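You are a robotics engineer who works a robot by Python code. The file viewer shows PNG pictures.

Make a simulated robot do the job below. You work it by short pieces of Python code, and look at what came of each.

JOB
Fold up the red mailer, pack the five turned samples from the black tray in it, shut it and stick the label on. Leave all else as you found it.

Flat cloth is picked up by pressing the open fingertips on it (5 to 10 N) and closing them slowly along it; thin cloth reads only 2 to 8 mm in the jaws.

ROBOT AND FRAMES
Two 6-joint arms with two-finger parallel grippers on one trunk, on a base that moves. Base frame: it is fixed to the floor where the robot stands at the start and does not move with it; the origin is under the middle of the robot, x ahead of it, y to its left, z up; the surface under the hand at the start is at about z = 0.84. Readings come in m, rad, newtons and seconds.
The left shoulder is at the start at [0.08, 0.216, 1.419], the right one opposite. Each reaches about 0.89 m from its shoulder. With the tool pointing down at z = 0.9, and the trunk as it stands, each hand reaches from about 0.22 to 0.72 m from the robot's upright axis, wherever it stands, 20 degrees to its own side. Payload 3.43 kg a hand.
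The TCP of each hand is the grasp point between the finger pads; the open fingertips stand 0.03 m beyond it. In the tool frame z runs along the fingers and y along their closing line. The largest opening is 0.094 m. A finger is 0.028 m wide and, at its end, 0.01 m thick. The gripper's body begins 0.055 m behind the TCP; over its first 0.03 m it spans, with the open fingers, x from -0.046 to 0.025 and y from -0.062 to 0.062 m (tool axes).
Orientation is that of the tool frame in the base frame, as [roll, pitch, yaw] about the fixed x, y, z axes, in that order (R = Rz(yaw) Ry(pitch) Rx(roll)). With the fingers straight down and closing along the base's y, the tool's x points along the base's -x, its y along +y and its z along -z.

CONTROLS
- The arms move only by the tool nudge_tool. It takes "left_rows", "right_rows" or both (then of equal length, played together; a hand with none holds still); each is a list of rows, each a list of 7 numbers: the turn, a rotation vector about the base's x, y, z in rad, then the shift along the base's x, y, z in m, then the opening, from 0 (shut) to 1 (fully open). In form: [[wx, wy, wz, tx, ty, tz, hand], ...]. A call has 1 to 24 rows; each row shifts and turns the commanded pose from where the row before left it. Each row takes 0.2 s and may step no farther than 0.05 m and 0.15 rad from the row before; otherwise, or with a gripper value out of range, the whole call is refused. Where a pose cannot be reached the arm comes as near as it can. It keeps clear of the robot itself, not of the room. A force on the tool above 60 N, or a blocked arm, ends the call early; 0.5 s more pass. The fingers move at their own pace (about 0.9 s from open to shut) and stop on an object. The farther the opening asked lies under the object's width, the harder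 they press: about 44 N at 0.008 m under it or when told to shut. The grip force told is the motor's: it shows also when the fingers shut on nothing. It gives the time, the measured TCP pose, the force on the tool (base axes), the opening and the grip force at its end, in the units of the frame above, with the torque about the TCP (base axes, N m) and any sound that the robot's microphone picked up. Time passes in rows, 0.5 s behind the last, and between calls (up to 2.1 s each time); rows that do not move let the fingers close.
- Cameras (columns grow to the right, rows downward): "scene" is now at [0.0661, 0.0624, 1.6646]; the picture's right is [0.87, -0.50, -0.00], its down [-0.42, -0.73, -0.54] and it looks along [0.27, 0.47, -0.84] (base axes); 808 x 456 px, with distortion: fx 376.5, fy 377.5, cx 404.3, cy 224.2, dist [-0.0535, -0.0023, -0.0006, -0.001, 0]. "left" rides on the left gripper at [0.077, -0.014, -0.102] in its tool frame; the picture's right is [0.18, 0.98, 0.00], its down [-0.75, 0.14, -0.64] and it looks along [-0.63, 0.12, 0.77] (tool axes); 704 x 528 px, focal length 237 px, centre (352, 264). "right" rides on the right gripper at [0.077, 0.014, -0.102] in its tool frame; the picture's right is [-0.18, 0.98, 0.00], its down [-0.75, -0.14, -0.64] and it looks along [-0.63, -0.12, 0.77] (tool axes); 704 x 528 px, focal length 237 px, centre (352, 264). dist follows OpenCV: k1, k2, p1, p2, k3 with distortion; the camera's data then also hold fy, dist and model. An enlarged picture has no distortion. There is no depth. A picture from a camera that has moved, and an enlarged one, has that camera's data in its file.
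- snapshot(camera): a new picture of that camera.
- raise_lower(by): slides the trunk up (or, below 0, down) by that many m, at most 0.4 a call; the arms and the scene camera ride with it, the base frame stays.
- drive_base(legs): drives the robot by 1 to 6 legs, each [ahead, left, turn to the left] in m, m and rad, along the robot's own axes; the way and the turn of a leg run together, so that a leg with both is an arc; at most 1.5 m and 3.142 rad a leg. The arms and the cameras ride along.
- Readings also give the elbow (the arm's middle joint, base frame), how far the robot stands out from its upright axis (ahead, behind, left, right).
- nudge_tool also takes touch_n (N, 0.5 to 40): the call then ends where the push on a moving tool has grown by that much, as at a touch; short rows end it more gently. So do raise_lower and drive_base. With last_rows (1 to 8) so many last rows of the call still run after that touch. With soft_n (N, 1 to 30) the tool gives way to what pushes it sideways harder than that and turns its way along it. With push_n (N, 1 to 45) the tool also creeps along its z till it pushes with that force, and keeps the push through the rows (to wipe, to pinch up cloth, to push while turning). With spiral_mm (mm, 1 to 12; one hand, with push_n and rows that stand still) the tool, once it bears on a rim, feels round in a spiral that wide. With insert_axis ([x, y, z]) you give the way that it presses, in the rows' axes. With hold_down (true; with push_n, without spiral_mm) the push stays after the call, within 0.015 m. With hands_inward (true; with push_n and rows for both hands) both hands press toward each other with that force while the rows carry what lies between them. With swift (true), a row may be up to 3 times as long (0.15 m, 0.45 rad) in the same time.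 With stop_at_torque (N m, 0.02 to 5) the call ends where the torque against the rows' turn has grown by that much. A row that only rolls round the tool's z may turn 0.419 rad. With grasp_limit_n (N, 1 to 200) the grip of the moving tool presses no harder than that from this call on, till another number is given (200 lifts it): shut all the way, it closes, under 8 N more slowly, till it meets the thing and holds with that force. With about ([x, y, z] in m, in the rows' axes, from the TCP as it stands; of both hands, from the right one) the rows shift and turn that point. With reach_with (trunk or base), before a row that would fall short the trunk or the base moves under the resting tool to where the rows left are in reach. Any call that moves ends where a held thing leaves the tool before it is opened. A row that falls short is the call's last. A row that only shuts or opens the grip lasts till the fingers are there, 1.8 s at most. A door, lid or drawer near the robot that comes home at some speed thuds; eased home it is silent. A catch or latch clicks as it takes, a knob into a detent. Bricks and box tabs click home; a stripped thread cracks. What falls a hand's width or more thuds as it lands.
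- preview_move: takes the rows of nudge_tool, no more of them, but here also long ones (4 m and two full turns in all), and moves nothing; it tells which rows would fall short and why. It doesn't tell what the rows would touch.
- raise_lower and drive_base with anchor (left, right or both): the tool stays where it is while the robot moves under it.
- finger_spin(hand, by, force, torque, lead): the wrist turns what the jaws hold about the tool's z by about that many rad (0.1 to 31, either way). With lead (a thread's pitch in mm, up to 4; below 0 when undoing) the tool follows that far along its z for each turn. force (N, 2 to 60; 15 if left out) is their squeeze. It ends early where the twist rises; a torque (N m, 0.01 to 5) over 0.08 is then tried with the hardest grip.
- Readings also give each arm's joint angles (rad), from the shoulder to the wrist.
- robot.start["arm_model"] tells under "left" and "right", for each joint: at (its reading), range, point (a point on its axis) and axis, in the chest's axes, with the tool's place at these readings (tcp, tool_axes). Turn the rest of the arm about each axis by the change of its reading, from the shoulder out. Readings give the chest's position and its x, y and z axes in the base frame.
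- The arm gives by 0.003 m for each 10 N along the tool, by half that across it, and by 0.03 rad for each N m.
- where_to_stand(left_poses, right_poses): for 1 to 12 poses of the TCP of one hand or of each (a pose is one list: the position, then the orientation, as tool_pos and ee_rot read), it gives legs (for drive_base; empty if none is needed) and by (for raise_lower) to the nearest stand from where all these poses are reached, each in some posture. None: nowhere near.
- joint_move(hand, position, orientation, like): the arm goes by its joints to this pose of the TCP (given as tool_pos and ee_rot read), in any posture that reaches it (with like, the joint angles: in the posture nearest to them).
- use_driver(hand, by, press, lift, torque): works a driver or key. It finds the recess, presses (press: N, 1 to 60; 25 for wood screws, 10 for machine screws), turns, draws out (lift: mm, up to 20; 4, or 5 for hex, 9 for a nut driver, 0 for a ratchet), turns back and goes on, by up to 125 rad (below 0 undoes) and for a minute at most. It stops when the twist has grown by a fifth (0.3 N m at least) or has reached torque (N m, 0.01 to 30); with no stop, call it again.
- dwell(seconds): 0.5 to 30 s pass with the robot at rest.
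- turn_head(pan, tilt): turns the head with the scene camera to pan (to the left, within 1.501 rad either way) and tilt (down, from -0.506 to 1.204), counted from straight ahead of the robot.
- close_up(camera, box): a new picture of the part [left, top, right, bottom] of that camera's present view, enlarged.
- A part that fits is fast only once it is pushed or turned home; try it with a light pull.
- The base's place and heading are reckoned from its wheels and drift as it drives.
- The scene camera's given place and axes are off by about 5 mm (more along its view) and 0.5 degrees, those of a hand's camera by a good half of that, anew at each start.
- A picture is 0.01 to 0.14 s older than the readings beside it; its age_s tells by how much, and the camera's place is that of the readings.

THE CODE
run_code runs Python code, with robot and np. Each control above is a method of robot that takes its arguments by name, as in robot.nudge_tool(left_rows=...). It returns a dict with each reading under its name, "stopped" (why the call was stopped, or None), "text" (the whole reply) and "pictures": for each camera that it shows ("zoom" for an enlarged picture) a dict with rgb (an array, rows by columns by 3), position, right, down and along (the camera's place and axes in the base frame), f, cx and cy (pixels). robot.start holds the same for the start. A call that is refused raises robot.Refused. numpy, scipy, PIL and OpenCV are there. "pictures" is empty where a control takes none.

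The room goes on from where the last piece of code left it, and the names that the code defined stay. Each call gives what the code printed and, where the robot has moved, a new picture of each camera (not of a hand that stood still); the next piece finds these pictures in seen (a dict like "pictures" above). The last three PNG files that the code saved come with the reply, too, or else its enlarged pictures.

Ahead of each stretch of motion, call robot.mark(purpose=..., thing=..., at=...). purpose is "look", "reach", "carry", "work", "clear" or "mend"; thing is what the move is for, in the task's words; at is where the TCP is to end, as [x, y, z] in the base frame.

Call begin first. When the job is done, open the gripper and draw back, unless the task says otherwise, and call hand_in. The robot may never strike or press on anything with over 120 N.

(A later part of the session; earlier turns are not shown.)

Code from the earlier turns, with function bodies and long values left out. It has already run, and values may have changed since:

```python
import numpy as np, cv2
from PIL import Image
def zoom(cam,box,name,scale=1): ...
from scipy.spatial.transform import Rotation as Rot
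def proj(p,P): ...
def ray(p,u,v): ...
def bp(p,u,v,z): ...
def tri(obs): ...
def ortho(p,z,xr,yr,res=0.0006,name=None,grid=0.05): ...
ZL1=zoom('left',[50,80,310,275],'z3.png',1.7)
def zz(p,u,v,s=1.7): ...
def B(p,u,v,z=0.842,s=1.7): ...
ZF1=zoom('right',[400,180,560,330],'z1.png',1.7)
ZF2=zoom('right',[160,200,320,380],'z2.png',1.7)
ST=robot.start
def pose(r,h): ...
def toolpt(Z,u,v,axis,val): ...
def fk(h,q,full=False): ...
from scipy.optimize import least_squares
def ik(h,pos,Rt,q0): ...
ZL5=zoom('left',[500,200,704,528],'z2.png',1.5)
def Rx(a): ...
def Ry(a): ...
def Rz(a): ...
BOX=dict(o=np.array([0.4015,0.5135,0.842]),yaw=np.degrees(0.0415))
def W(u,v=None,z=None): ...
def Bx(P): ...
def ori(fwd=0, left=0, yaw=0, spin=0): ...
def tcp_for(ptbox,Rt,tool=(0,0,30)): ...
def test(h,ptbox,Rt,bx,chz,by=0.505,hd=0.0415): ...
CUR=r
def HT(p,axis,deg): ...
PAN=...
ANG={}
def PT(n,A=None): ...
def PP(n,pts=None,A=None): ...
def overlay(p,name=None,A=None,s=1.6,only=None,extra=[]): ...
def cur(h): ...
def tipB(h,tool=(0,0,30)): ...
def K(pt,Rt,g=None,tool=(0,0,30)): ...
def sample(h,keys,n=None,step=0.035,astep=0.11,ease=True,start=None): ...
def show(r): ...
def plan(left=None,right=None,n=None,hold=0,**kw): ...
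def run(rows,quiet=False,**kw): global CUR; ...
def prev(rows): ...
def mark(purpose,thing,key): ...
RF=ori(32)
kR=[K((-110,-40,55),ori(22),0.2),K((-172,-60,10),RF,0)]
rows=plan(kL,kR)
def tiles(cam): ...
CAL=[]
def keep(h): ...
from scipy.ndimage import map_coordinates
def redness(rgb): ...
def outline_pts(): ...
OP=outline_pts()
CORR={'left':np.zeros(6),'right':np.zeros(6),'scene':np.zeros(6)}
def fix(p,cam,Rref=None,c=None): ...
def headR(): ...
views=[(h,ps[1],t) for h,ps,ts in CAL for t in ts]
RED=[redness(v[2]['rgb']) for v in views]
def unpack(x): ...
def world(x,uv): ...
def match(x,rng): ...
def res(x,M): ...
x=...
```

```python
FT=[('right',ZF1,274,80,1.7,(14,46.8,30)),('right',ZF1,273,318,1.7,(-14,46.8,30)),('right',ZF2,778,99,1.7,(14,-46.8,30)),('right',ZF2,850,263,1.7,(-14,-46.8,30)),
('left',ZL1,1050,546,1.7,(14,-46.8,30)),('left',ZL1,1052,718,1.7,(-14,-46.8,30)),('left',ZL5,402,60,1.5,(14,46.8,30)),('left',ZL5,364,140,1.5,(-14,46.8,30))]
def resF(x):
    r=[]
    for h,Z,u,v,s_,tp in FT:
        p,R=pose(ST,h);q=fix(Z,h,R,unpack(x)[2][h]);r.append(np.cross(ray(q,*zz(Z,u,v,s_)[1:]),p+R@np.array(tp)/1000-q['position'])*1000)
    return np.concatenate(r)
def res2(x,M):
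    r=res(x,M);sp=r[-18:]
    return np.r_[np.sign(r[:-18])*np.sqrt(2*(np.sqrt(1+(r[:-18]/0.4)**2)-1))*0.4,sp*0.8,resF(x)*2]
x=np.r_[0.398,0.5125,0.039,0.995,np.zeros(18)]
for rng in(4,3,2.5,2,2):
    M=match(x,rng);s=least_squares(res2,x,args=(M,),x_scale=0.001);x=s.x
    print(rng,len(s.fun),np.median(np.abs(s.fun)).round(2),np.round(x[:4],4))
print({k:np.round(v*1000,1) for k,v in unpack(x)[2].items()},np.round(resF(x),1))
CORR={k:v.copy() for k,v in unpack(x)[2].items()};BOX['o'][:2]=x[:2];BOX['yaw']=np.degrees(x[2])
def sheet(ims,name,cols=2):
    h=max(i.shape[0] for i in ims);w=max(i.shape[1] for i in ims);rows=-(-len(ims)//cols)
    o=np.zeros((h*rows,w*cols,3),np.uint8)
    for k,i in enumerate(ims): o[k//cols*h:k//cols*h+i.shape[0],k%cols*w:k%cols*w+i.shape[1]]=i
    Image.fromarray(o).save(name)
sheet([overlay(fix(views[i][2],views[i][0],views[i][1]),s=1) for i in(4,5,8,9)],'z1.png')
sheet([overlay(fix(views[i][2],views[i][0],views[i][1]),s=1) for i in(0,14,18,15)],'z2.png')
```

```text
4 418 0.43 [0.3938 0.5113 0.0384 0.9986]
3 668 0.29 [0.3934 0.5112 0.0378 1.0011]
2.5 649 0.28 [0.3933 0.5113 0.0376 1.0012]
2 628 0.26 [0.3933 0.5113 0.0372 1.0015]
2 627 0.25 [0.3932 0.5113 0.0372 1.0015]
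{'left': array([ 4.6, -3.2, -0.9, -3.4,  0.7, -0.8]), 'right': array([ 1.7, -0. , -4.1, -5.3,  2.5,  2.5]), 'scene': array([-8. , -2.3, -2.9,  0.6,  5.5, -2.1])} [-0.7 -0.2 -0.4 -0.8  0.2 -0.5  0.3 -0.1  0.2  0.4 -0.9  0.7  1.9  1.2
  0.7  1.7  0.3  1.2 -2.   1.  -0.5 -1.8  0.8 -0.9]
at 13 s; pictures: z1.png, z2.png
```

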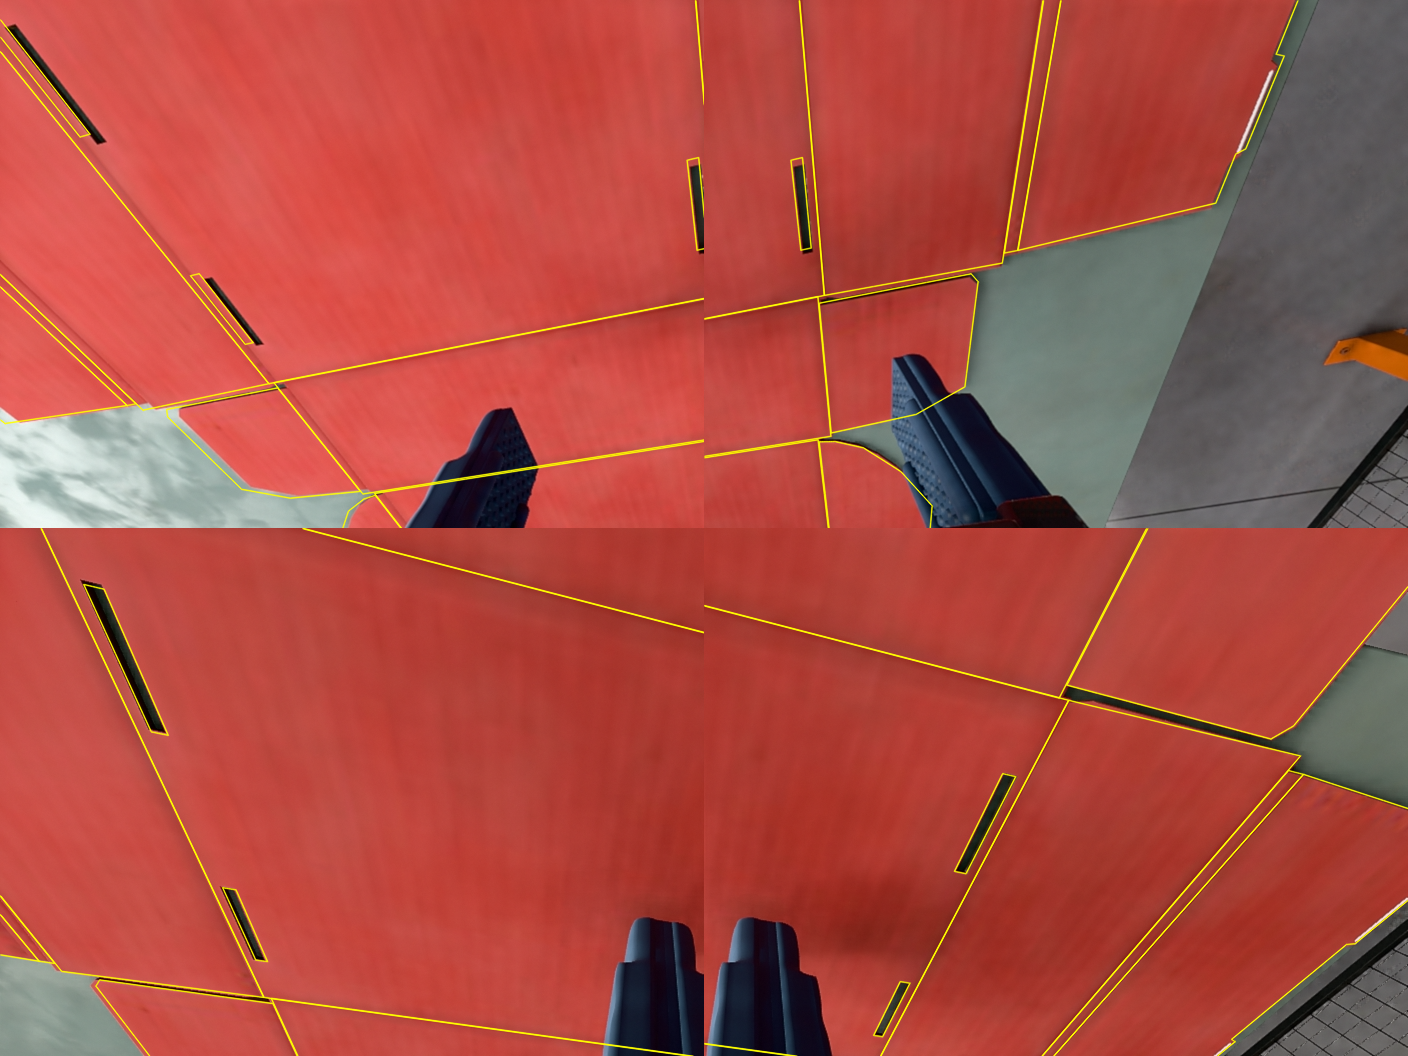

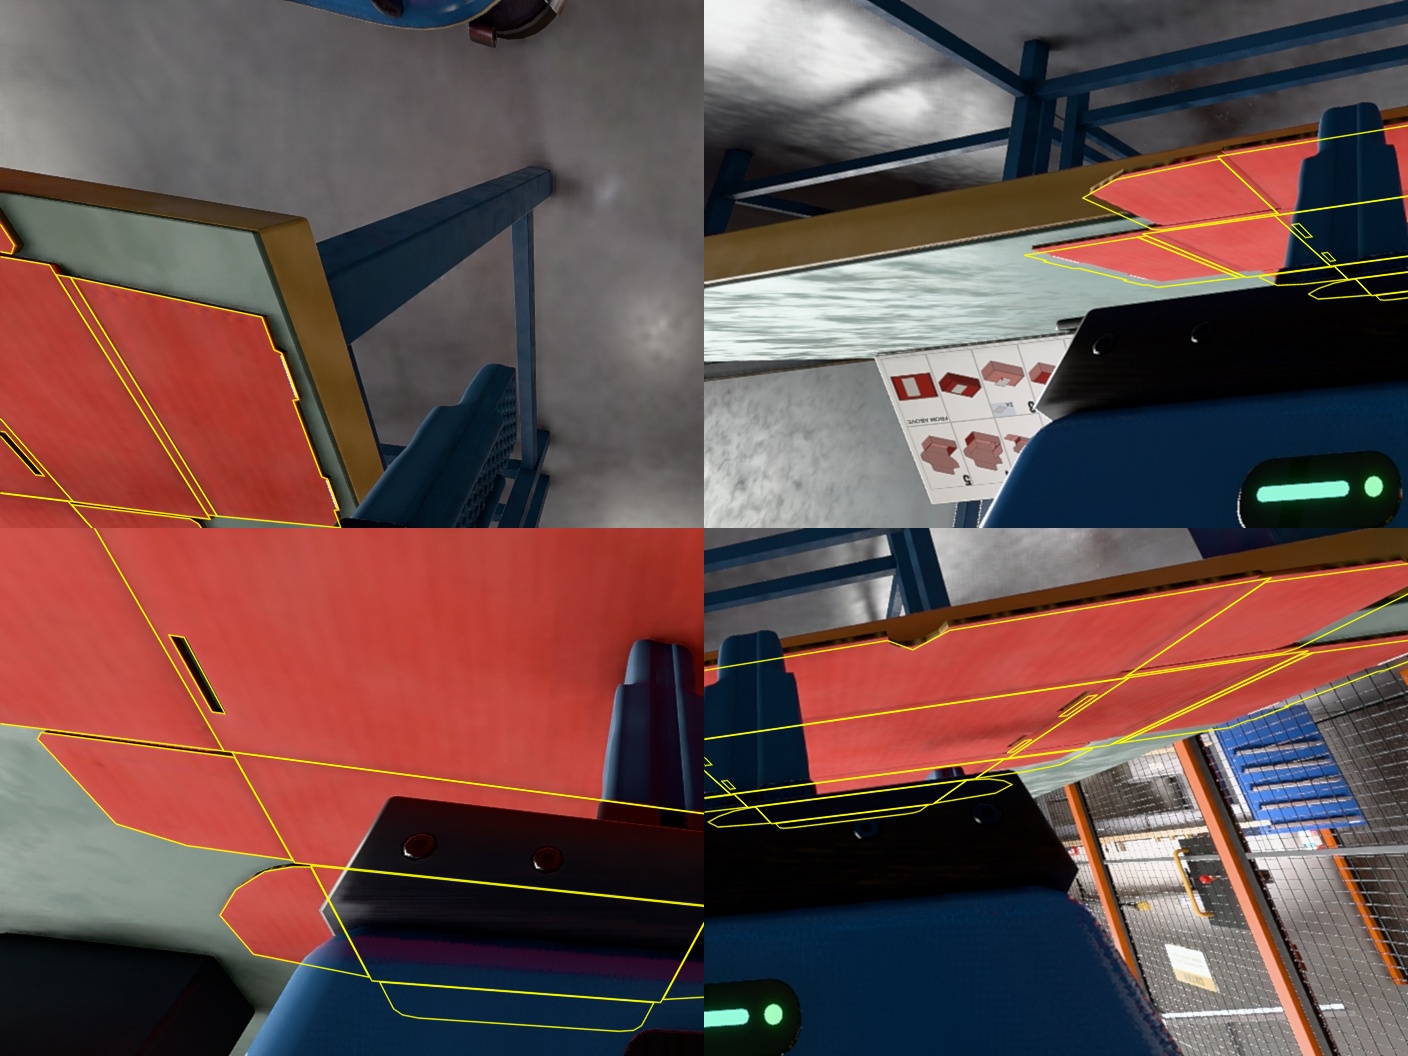

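```python
def edgeF(th,v=-60): return PP('front',[(-154.5,v,-3)],{'front':th})[0]
def kF(th,s): return K(edgeF(th),RF,0,(-14,0,30-s))
k1=[K((-175,-60,-6),RF,0),K((-156,-60,-39),RF,0)]
mark('reach','red mailer: front wall',k1[-1])
run(plan(right=k1,step=0.02),quiet=True)
k2=[kF(th,s) for th,s in((0,30),(10,26),(20,22),(30,19),(45,16),(60,14),(75,13),(90,13),(103,13),(115,13))]
rows=plan(right=k2,n=14,hold=5);prev(rows)
mark('work','red mailer: fold the front wall up',k2[-1])
run(rows)
```

```text
19 rows: every row is in reach
t=18.5 stopped=None
left tip [12.8 46.6 -0.3] F [ 0.7  2.5 14.6] T [0.07, 0.14, -0.02] open 0.0000 grip 33.8
right tip [-51.2 -60.   52.8] F [ 0.4 -0.5  1.1] T [0.02, 0.01, 0.03] open 0.0000 grip 34.1
right joints allow a turn about the tool's z of: [2.269, -3.665]
chest z 1.418
at 19 s; pictures: scene, right
```

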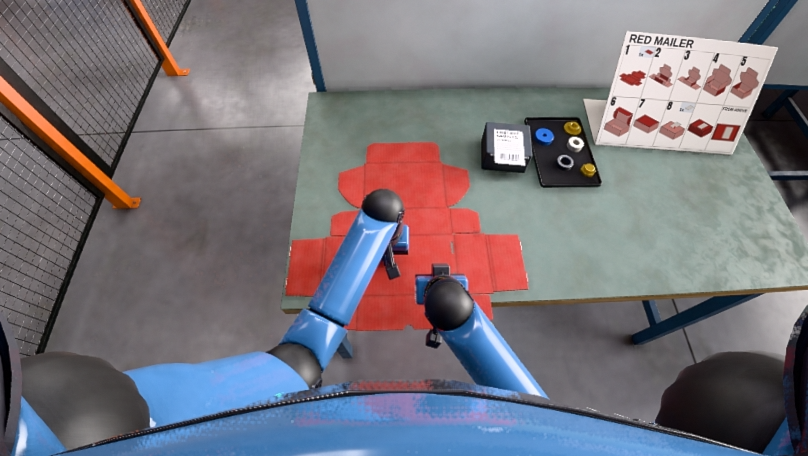

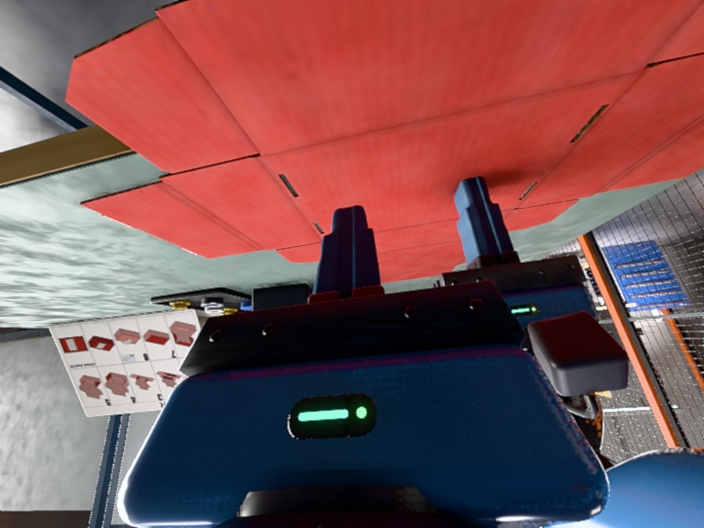

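```python
def Z(cam,box=None):
    p=robot.close_up(camera=cam,box=box)['pictures']['zoom'] if box is not None else robot.snapshot(camera=cam)['pictures'][cam]
    return fix(p,cam)
A1=Z('left');A2=Z('right',[40,0,400,270]);A3=Z('scene',[275,200,545,345])
overlay(A1,'z1.png',s=1.6);overlay(A2,'z2.png',s=1.6);overlay(A3,'z3.png',s=1.6)
```

```text
at 19 s; pictures: z1.png, z2.png, z3.png
```

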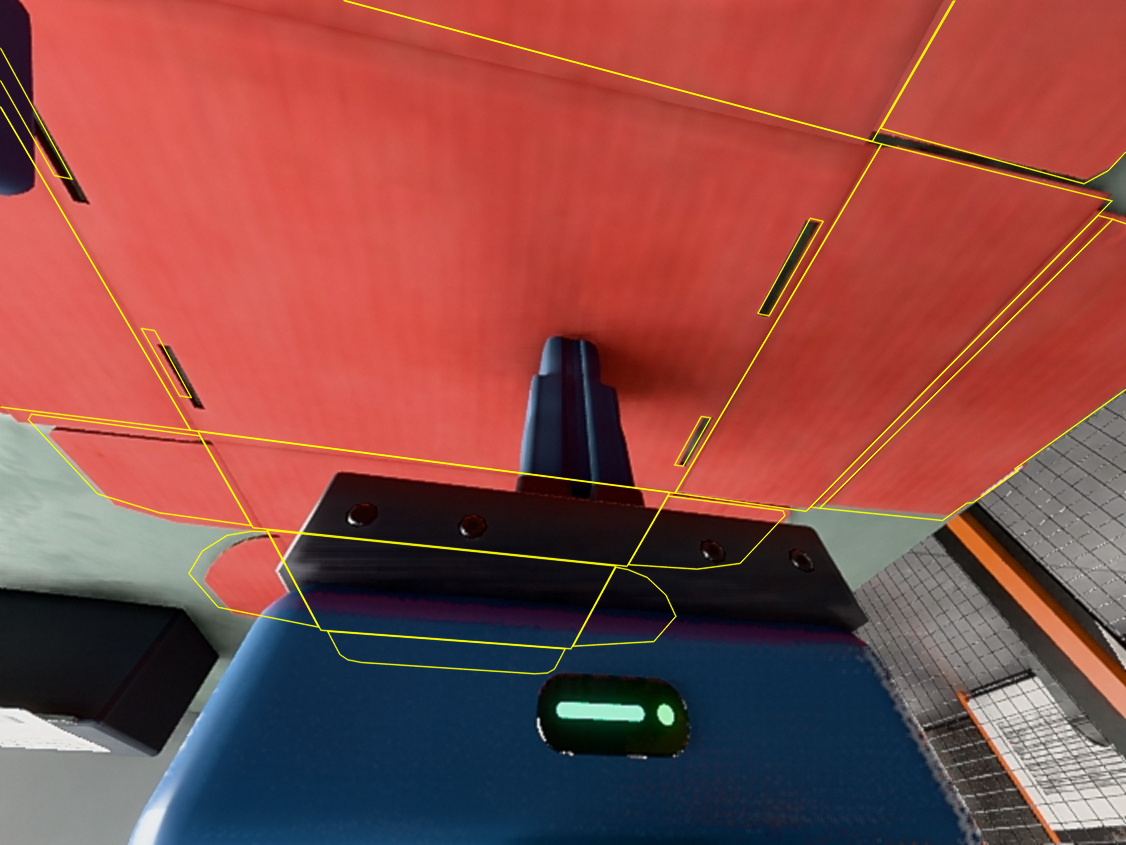

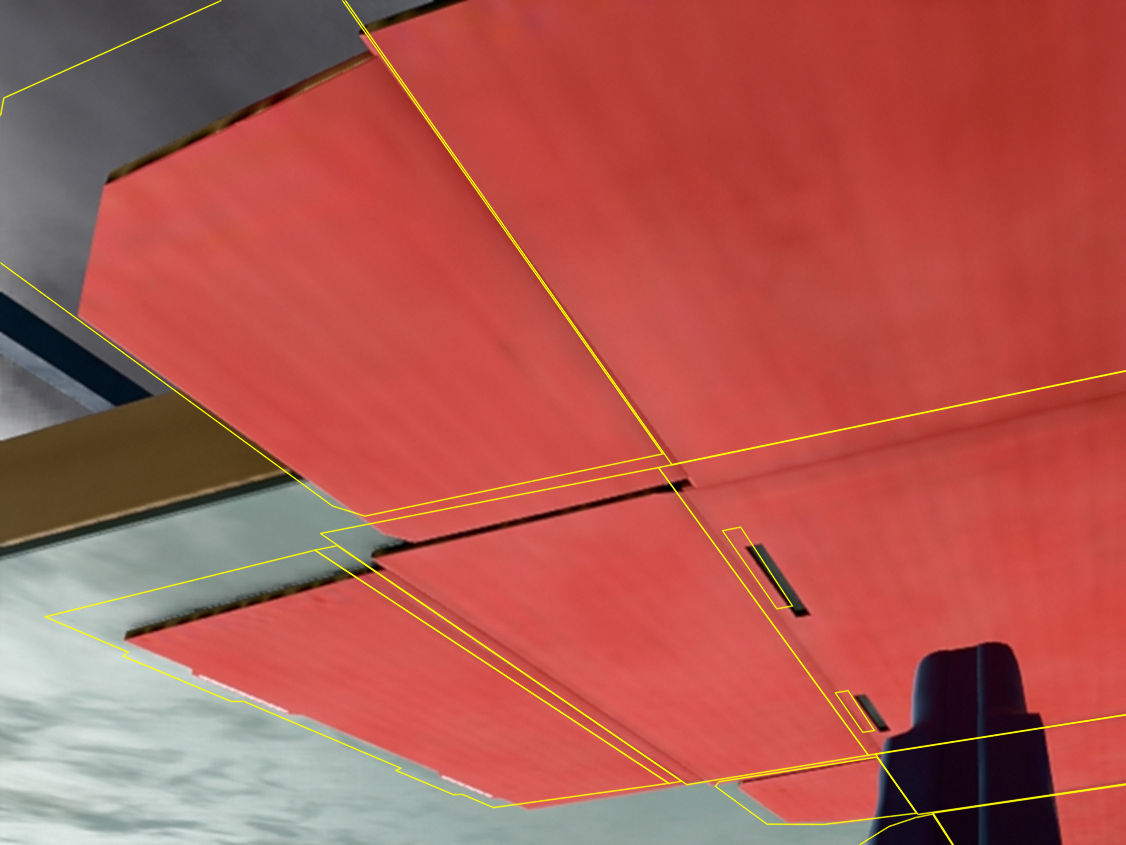

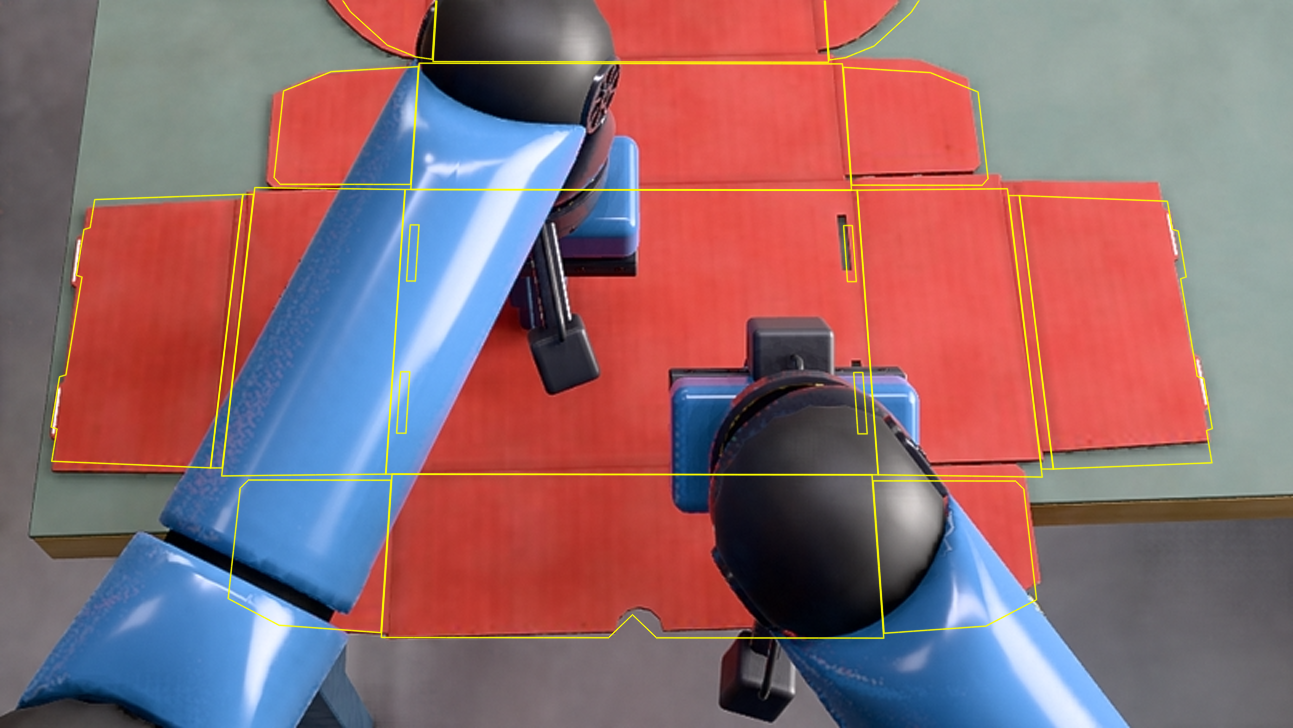

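```python
def fit(obs,angs,pose_=True,s=1.6,apply=True):
    # obs: (picture,u,v,panel,flat point)
    o0=BOX['o'].copy();y0=BOX['yaw']
    def f(x):
        A=dict(ANG);A.update(dict(zip(angs,x[3:])));r=[]
        for p,u,v,n,pt in obs:
            P=(PP(n,[pt],A)[0]/1000)@Rz(y0+x[2]).T+o0+np.array([x[0],x[1],0])/1000
            r.append(np.cross(ray(p,(u+.5)/s-.5,(v+.5)/s-.5),P-p['position'])*1000)
        return np.r_[np.concatenate(r),x[:3]*(0.01 if pose_ else 100)]
    so=least_squares(f,np.r_[0,0,0,[ANG.get(a,0) for a in angs]]);x=so.x
    print('shift',np.round(x[:3],2),dict(zip(angs,np.round(x[3:],1))),'res',np.round(np.linalg.norm(so.fun[:-3].reshape(-1,3),axis=1),1))
    if apply:
        BOX['o']=o0+np.array([x[0],x[1],0])/1000;BOX['yaw']=y0+x[2];ANG.update(dict(zip(angs,x[3:])))
fit([(A2,125,637,'iR',(-70.8,-279)),(A2,372,557,'oR',(-78,-196.5)),(A2,527,809,'iR',(70.8,-279)),(A2,746,547,'base',(-56.4,-114.1)),(A2,811,614,'base',(-24.6,-109.6)),
 (A2,105,185,'eFR',(-149,-162.3)),(A2,79,315,'eFR',(-136.8,-187)),(A2,360,36,'front',(-154.5,-115))],['front','eFR'],apply=False)
fit([(A1,89,204,'base',(-24.6,-109.6)),(A1,159,345,'base',(24.6,-114.1)),(A1,204,408,'base',(56.4,-109.6)),(A1,822,222,'base',(-56.4,114.1)),(A1,757,313,'base',(-24.6,109.6)),(A1,711,418,'base',(24.6,114.1)),(A1,1109,197,'oL',(-78,196.5))],[],apply=False)
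fit([(A3,51,470,'iL',(-70.8,279)),(A3,88,207,'iL',(70.8,279)),(A3,1159,183,'iR',(70.8,-279)),(A3,1207,442,'iR',(-70.8,-279)),(A3,382,635,'front',(-154.5,115)),(A3,661,630,'front',(-154.5,-11))],['front'],apply=False)
print(np.round(np.array(rows['right_rows'])[:,3:6]*1000,1).tolist())
```

```text
shift [4.22 5.1  1.49] {'front': np.float64(2.4), 'eFR': np.float64(-1.5)} res [1.8 0.3 2.  0.9 1.8 0.8 1.2 0.3]
shift [3.55 1.25 1.48] {} res [0.4 1.1 0.7 0.5 0.9 1.  0.9]
shift [2.61 1.82 1.45] {'front': np.float64(2.6)} res [0.5 0.8 1.  0.7 1.3 0.6]
[[5.4, -0.2, -19.5], [4.5, -0.2, -13.6], [3.2, -0.2, -7.7], [0.7, -0.1, -0.0], [-1.2, -0.0, 19.5], [1.9, 0.1, 19.0], [7.1, 0.3, 18.8], [11.8, 0.4, 16.2], [15.1, 0.6, 11.6], [16.1, 0.6, 6.1], [14.9, 0.6, 2.1], [12.7, 0.5, -0.8], [10.7, 0.4, -1.8], [9.4, 0.4, -3.4], [0.0, 0.0, 0.0], [0.0, 0.0, 0.0], [0.0, 0.0, 0.0], [0.0, 0.0, 0.0], [0.0, 0.0, 0.0]]
at 19 s; pictures: none, as the robot has not moved
```

```python
BOX['o']+=np.array([0.0035,0.002,0]);BOX['yaw']+=1.48
RF=ori(32)
k1=[K((-150,-60,40),RF,0),K((-180,-60,0),RF,0),K((-158,-60,-39),RF,0)]
rows=plan(right=k1,step=0.025);prev(rows)
print(np.round(np.array(rows['right_rows'])[:,3:6]*1000,1).tolist())
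import os
print(os.getcwd())
```

```text
9 rows: right hand would fall short: row 6 (row 6: the arm would meet the robot's body; short by 0.006 m and 0.0 rad; another posture of the arm reaches the last pose; with reach_with the robot looks for a place from which the rows are in reach)
[[-17.2, -1.1, -0.3], [-19.5, -1.2, -1.3], [-22.6, -1.4, -2.9], [-23.4, -1.5, -5.0], [-21.9, -1.4, -10.6], [-17.0, -1.1, -24.4], [0.2, 0.0, -19.4], [8.2, 0.5, -15.2], [11.9, 0.8, -12.7]]
/workdir/runs/start0
at 19 s; pictures: scene
```

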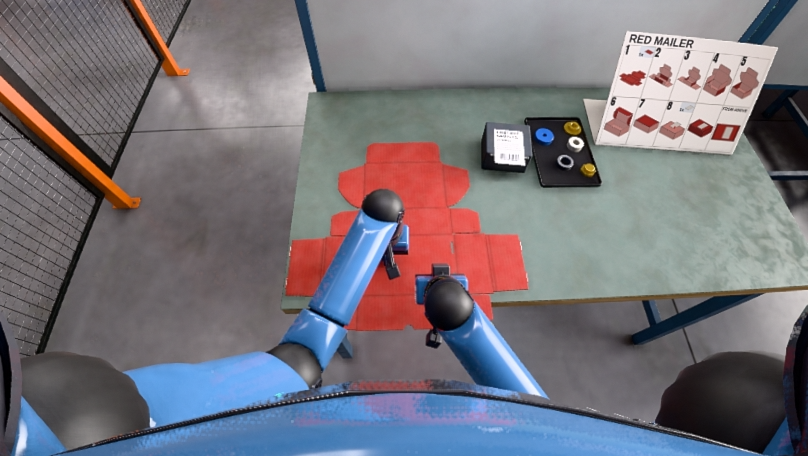

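```python
class Halt(Exception): pass
def endpose(h,rows):
    p,R=cur(h)
    for r_ in rows: p=p+np.array(r_[3:6]);R=Rot.from_rotvec(r_[:3]).as_matrix()@R
    return p,R
def go(rows,tol=0.004,check=True,**kw):
    if check:
        t=robot.preview_move(**{k:v[:24] for k,v in rows.items()})['text']
        if 'every row is in reach' not in t: raise Halt(t)
    ends={k[:-5]:endpose(k[:-5],v) for k,v in rows.items()}
    r=run(rows,**kw)
    if r['stopped']: raise Halt(r['stopped'])
    for h,(p,R) in ends.items():
        e=np.linalg.norm(cur(h)[0]-p)
        if e>tol: raise Halt('%s off by %.4f'%(h,e))
    return r
VF=-88
def kF(th,s): return K(edgeF(th,VF),RF,0,(-14,0,30-s))
k1=[K((-150,-80,42),ori(22),0),K((-179,VF,2),ori(20),0),K((-160,VF,-39),RF,0)]
rows=plan(right=k1,step=0.025);prev(rows)
k2=[kF(th,s) for th,s in((0,30),(10,26),(20,22),(30,19),(45,16),(60,14),(75,13),(90,13),(103,13),(115,13))]
r2=sample('right',k2,14,start=k1[-1][:2])
prev({'right_rows':rows['right_rows']+r2})
```

```text
9 rows: every row is in reach
23 rows: every row is in reach
at 19 s; pictures: scene
```

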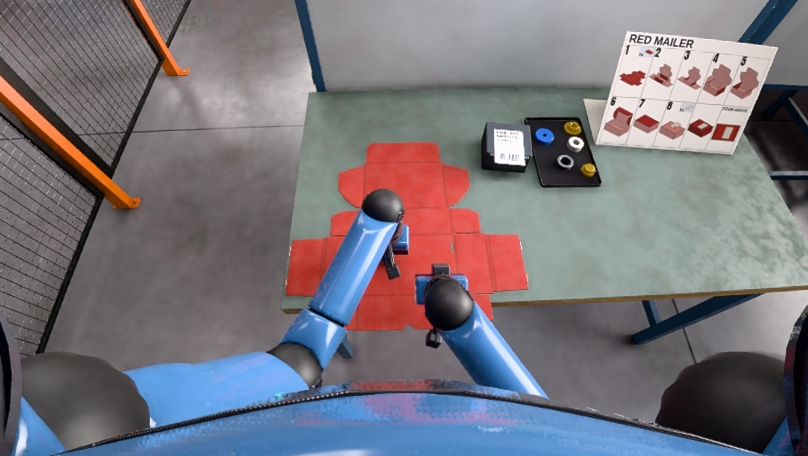

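```python
mark('mend','red mailer: get under the front wall',k1[-1])
go(rows)
```

```text
t=20.7 stopped=None
left tip [10.3 44.5 -0.3] F [ 1.3  2.8 13.2] T [0.07, 0.12, -0.03] open 0.0000 grip 33.8
right tip [-160.3  -88.1  -39.4] F [ 0.3 -0.1 -0.5] T [-0.01, 0.01, -0.03] open 0.0000 grip 34.0
right joints allow a turn about the tool's z of: [1.92, -4.014]
chest z 1.418
at 21 s; pictures: scene, right
```

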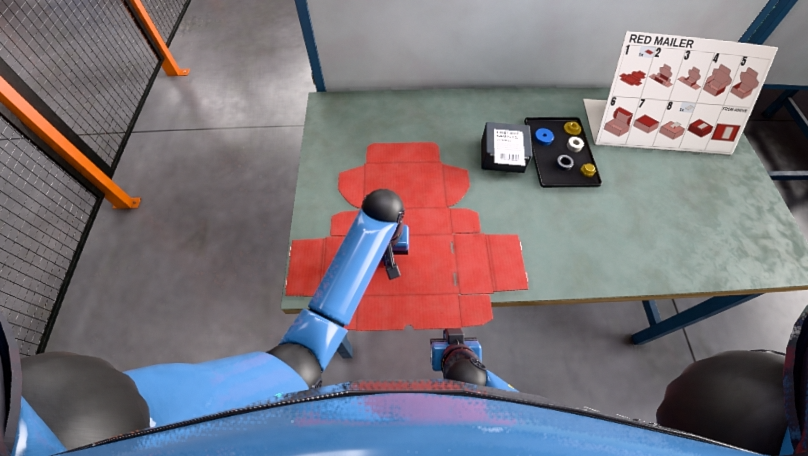

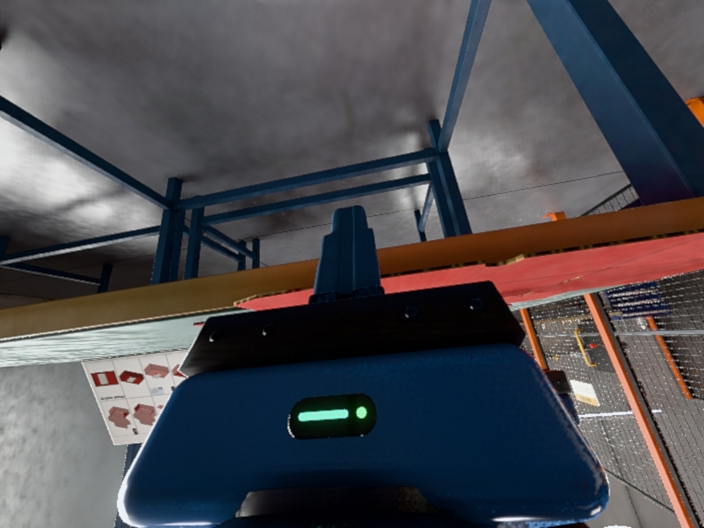

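```python
k2=[kF(th,s) for th,s in((8,28),(20,24),(30,21),(45,18),(60,16),(75,15),(90,15),(103,15),(115,15))]
rows=plan(right=k2,n=14,hold=6)
mark('work','red mailer: fold the front wall up',k2[-1])
go(rows)
ANG['front']=115
overlay(Z('scene',[275,200,545,345]),'z1.png');overlay(Z('left'),'z2.png',s=1.3)
```

```text
t=24.8 stopped=None
left tip [13.4 43.4 -0.7] F [ 3.8  1.4 15.5] T [-0.02, 0.06, 0.02] open 0.0000 grip 33.4
right tip [-51.4 -87.4  53.2] F [-3.7  0.3 -0.6] T [-0.01, 0.1, 0.06] open 0.0000 grip 34.3
right joints allow a turn about the tool's z of: [2.443, -3.491]
chest z 1.418
at 25 s; pictures: scene, right, z1.png, z2.png
```

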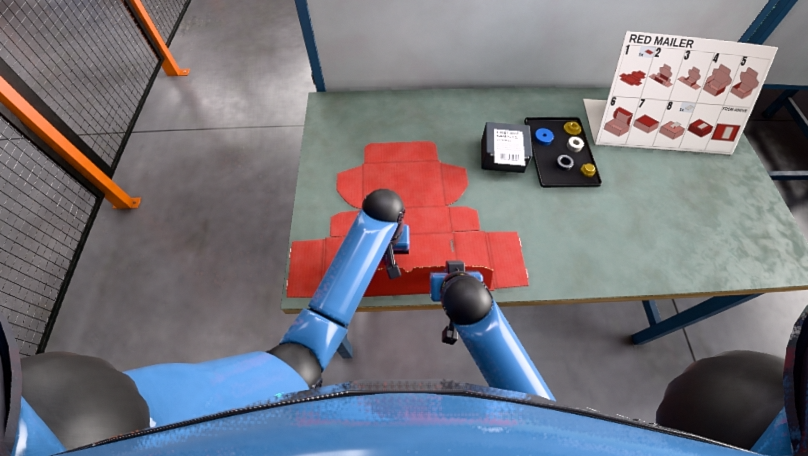

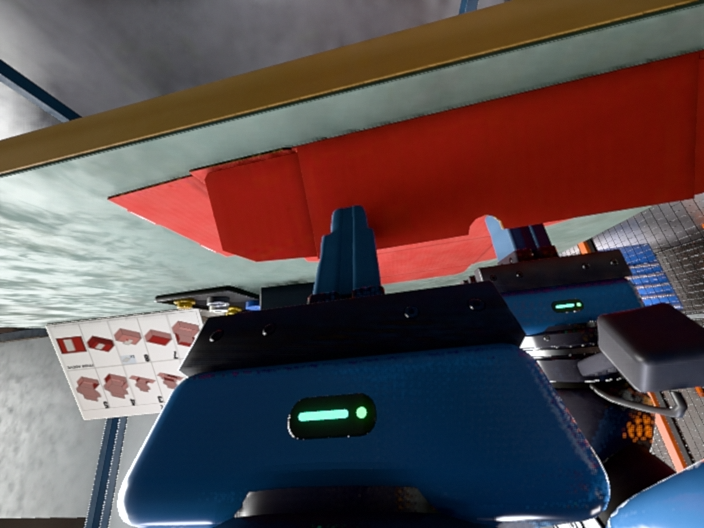

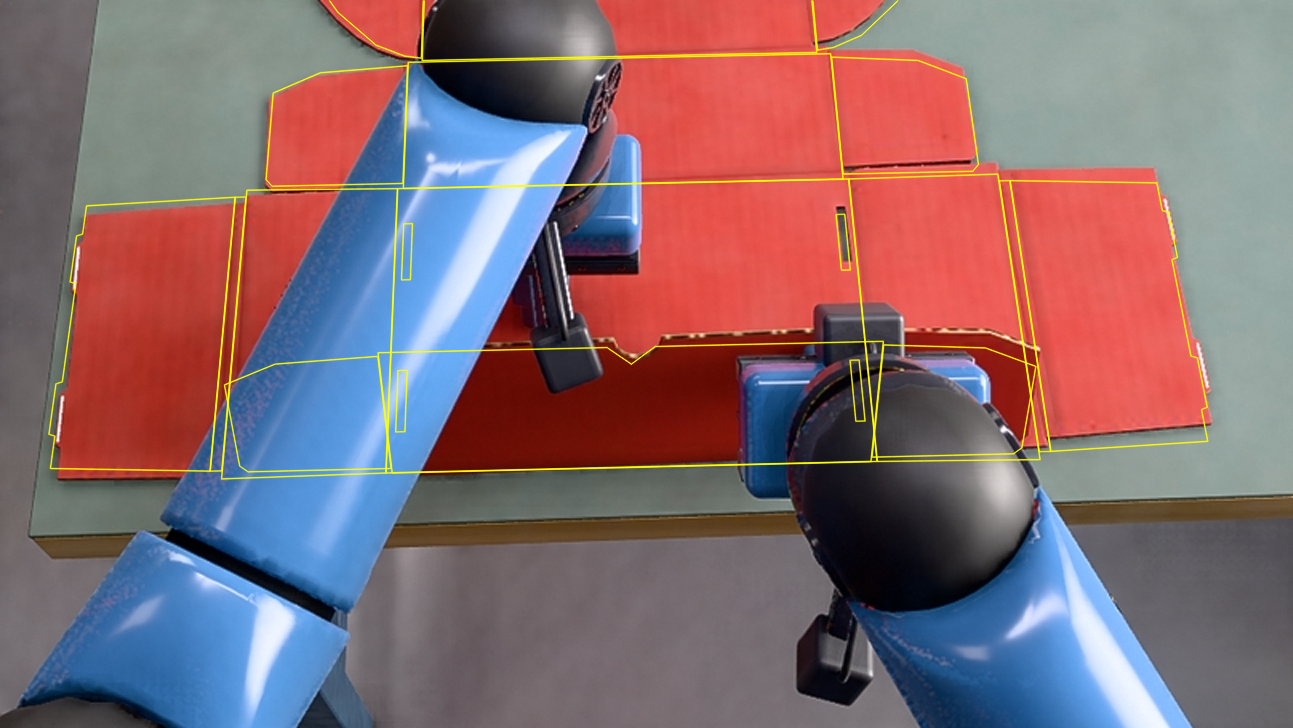

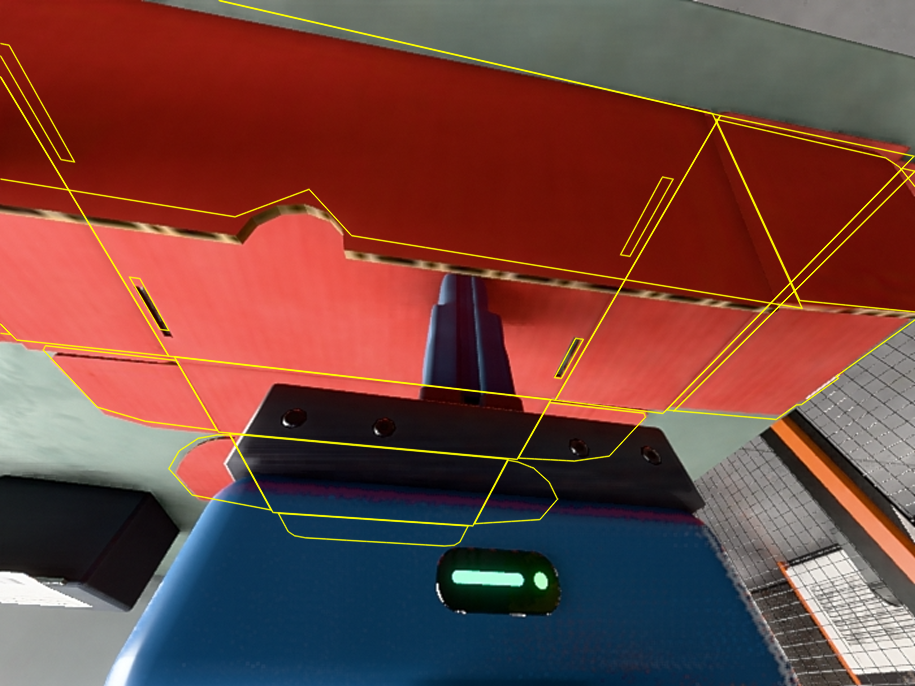

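```python
k3=[kF(th,s) for th,s in((100,15),(85,16),(68,18))]
mark('clear','red mailer: front wall',k3[-1])
go(plan(right=k3,n=5,hold=3))
A1=Z('left');A3=Z('scene',[275,200,545,345])
ANG['front']=80
overlay(A3,'z1.png');overlay(A1,'z2.png')
```

```text
t=26.5 stopped=None
left tip [13.3 43.4 -0.7] F [ 2.8 -0.1 15.3] T [0.06, 0.07, 0.0] open 0.0000 grip 33.5
right tip [-110.8  -87.1   46.9] F [-0.1  0.5 -0.4] T [-0.01, 0.0, -0.01] open 0.0000 grip 34.3
right joints allow a turn about the tool's z of: [2.269, -3.665]
chest z 1.420
at 27 s; pictures: scene, right, z1.png, z2.png
```

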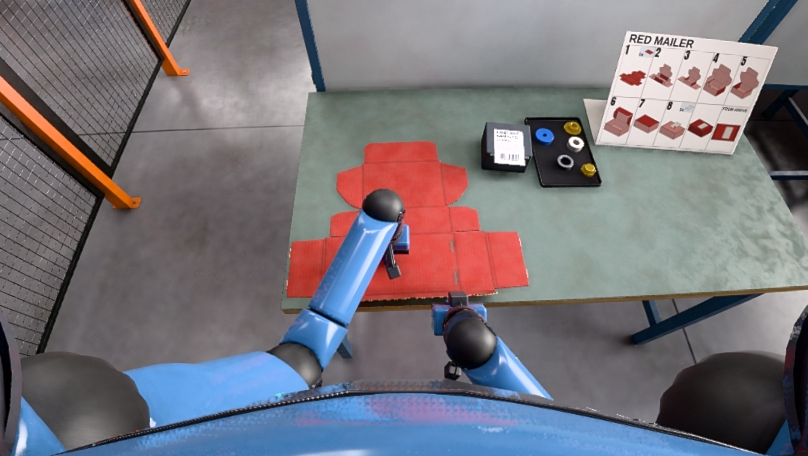

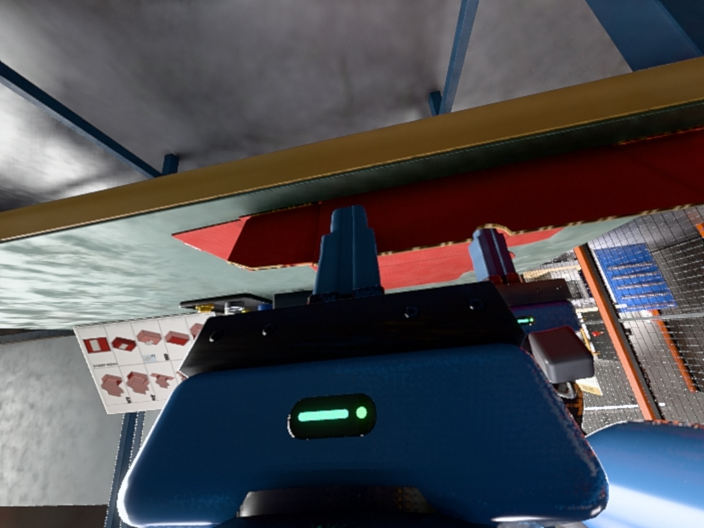

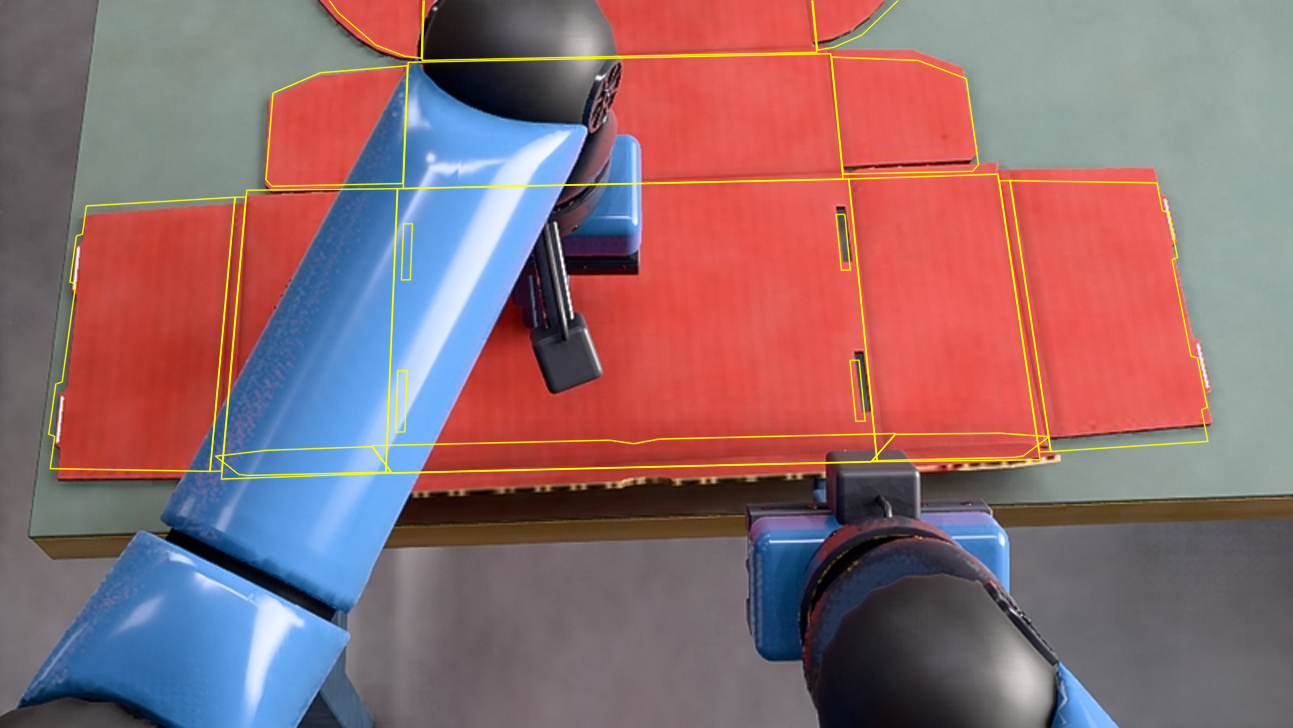

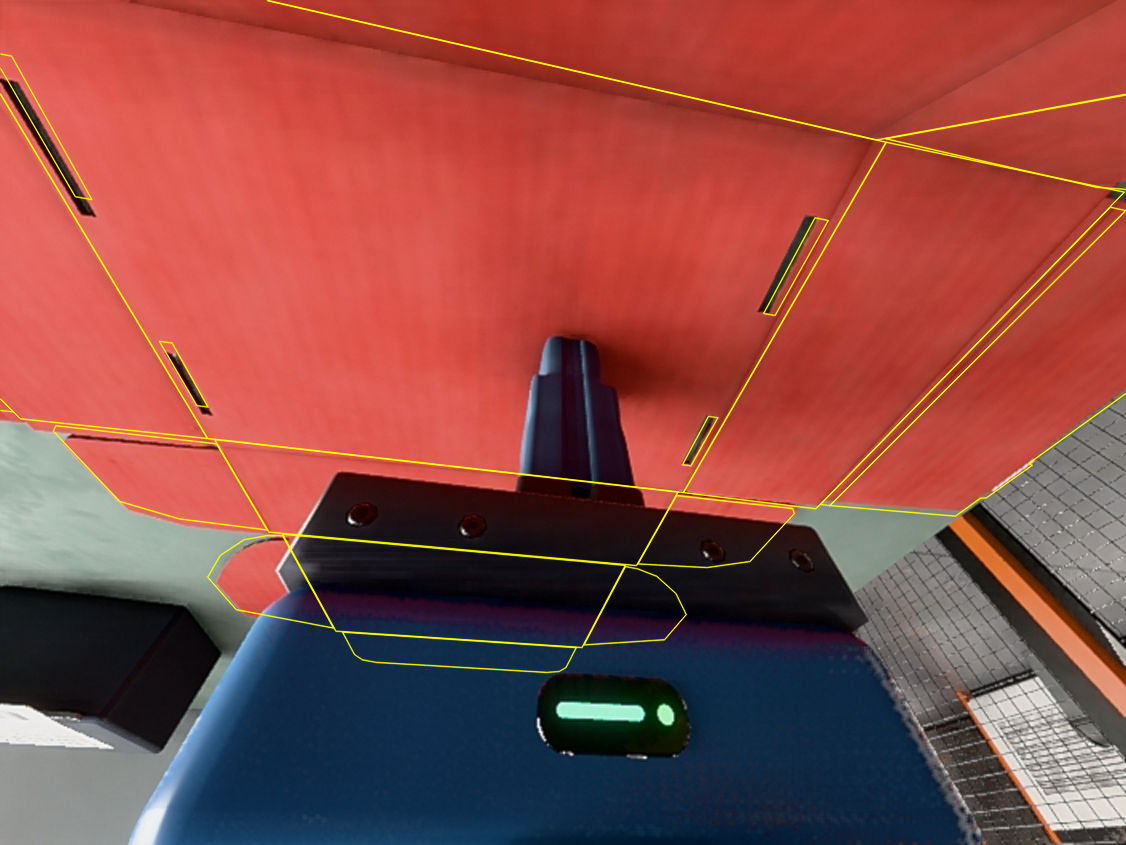

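```python
ANG['front']=64
fit([(A3,58,479,'iL',(-70.8,279)),(A3,85,214,'iL',(70.8,279)),(A3,1155,169,'iR',(70.8,-279)),(A3,1211,422,'iR',(-70.8,-279)),(A3,1059,455,'eFR',(-136.8,-187)),(A3,663,477,'front',(-154.5,-11)),(A3,613,480,'front',(-154.5,11))],['front'],apply=False)
fit([(A1,96,217,'base',(-24.6,-109.6)),(A1,167,354,'base',(24.6,-114.1)),(A1,212,415,'base',(56.4,-109.6)),(A1,820,218,'base',(-56.4,114.1)),(A1,758,312,'base',(-24.6,109.6)),(A1,713,418,'base',(24.6,114.1)),(A1,67,437,'eBR',(80,-183.5))],[])
A2=Z('right',[220,170,540,310]);overlay(A2,'z1.png')
RF=cur('right')[1]
for th in (58,61,64,67):
    e=W(edgeF(th,VF));p,R=cur('right');print(th,np.round(R.T@(e-p)*1000,1))
```

```text
shift [ 1.91 -1.08  1.34] {'front': np.float64(66.2)} res [1.7 0.5 1.2 1.4 0.9 2.4 2.3]
shift [ 3.   -1.29  1.35] {} res [0.3 0.9 0.5 0.4 0.4 1.  0.1]
58 [-5.2 -5.3 12.9]
61 [-9.2 -5.2 12.9]
64 [-13.3  -5.1  13.1]
67 [-17.3  -5.   13.5]
at 27 s; pictures: z1.png
```

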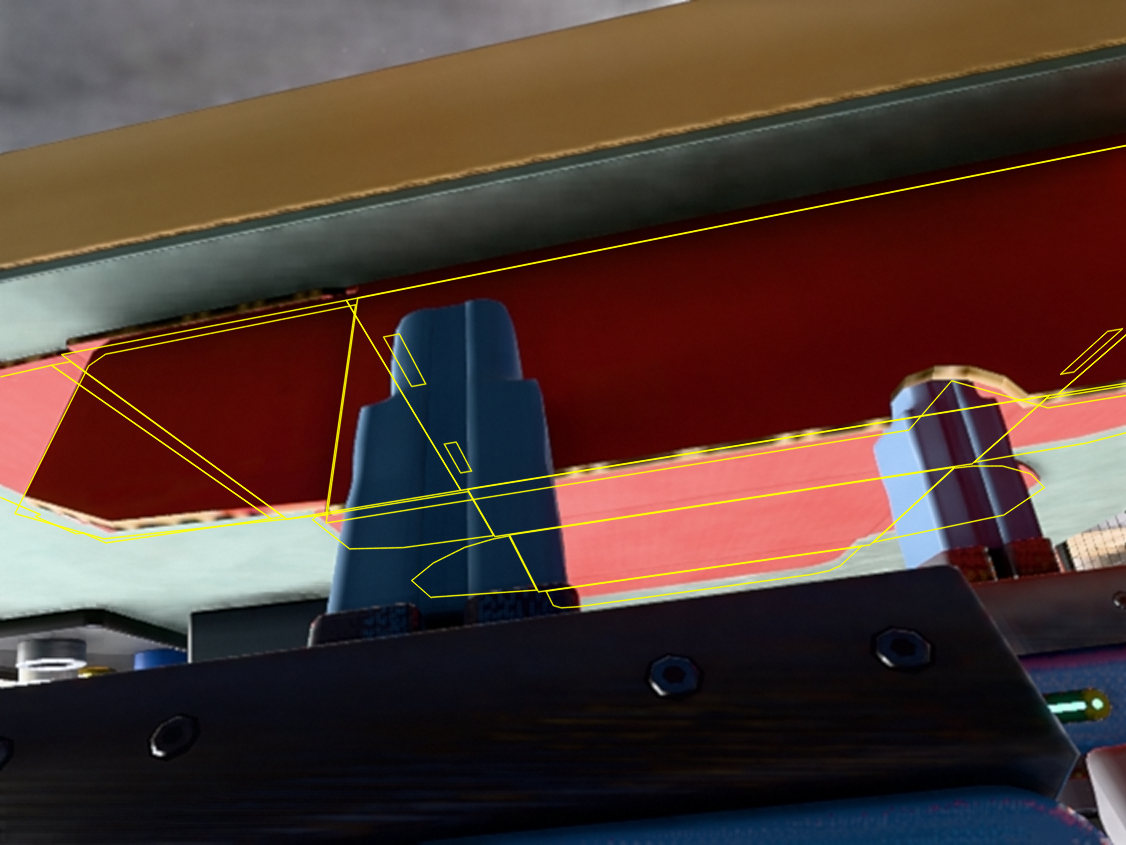

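```python
mark('work','red mailer: hold the base down',K((10,45,0),ori()))
run({'left_rows':[[0,0,0,0,0,0,0]]*3},push_n=28,hold_down=True)
RF=ori(32)
def kFe(th,s,v): return K(edgeF(th,v),RF,0,(-14,0,30-s))
def kFf(th,v,r=63): return K(PP('front',[(-77-r,v,-3)],{'front':th})[0],RF,0,(-14,0,30))
k2=[kFe(78,16,-72),kFe(95,15,-65),kFe(110,15,-64),kFf(122,-64),kFf(134,-64),kFf(145,-64)]
mark('work','red mailer: crease the front wall',k2[-1])
go(plan(right=k2,n=10,hold=9))
ANG['front']=145
A1=Z('left');overlay(A1,'z2.png',s=1.3)
F=np.array(CUR['right_force'])@Rz(BOX['yaw']);c=tipB('right',(-14,0,30));print(c,F,'M',((c[0]+77)*F[2]-c[2]*F[0])/1000)
```

```text
t=27.3 stopped=None
left tip [11.6 44.6 -0.8] F [-0.1  1.8 30.5] T [0.01, 0.24, -0.01] open 0.0000 grip 33.2
right tip [-115.8  -83.3   46.8] F [0.1 0.7 0. ] T [0.02, 0.04, 0.01] open 0.0000 grip 34.5
left joints allow a turn about the tool's z of: [3.316, -2.443]
chest z 1.419
t=31.2 stopped=None
left tip [11.6 44.6 -0.8] F [ 1.2  3.2 26.9] T [0.06, 0.21, 0.02] open 0.0000 grip 33.2
right tip [-39.3 -64.8  35. ] F [-3.7 -1.9  4.5] T [0.01, -0.03, -0.02] open 0.0000 grip 33.5
right joints allow a turn about the tool's z of: [2.443, -3.491]
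chest z 1.419
[-27.5 -64.9  42.4] [-3.67717383 -1.88901896  4.5       ] M 0.37866217045257394
at 31 s; pictures: scene, right, z2.png
```

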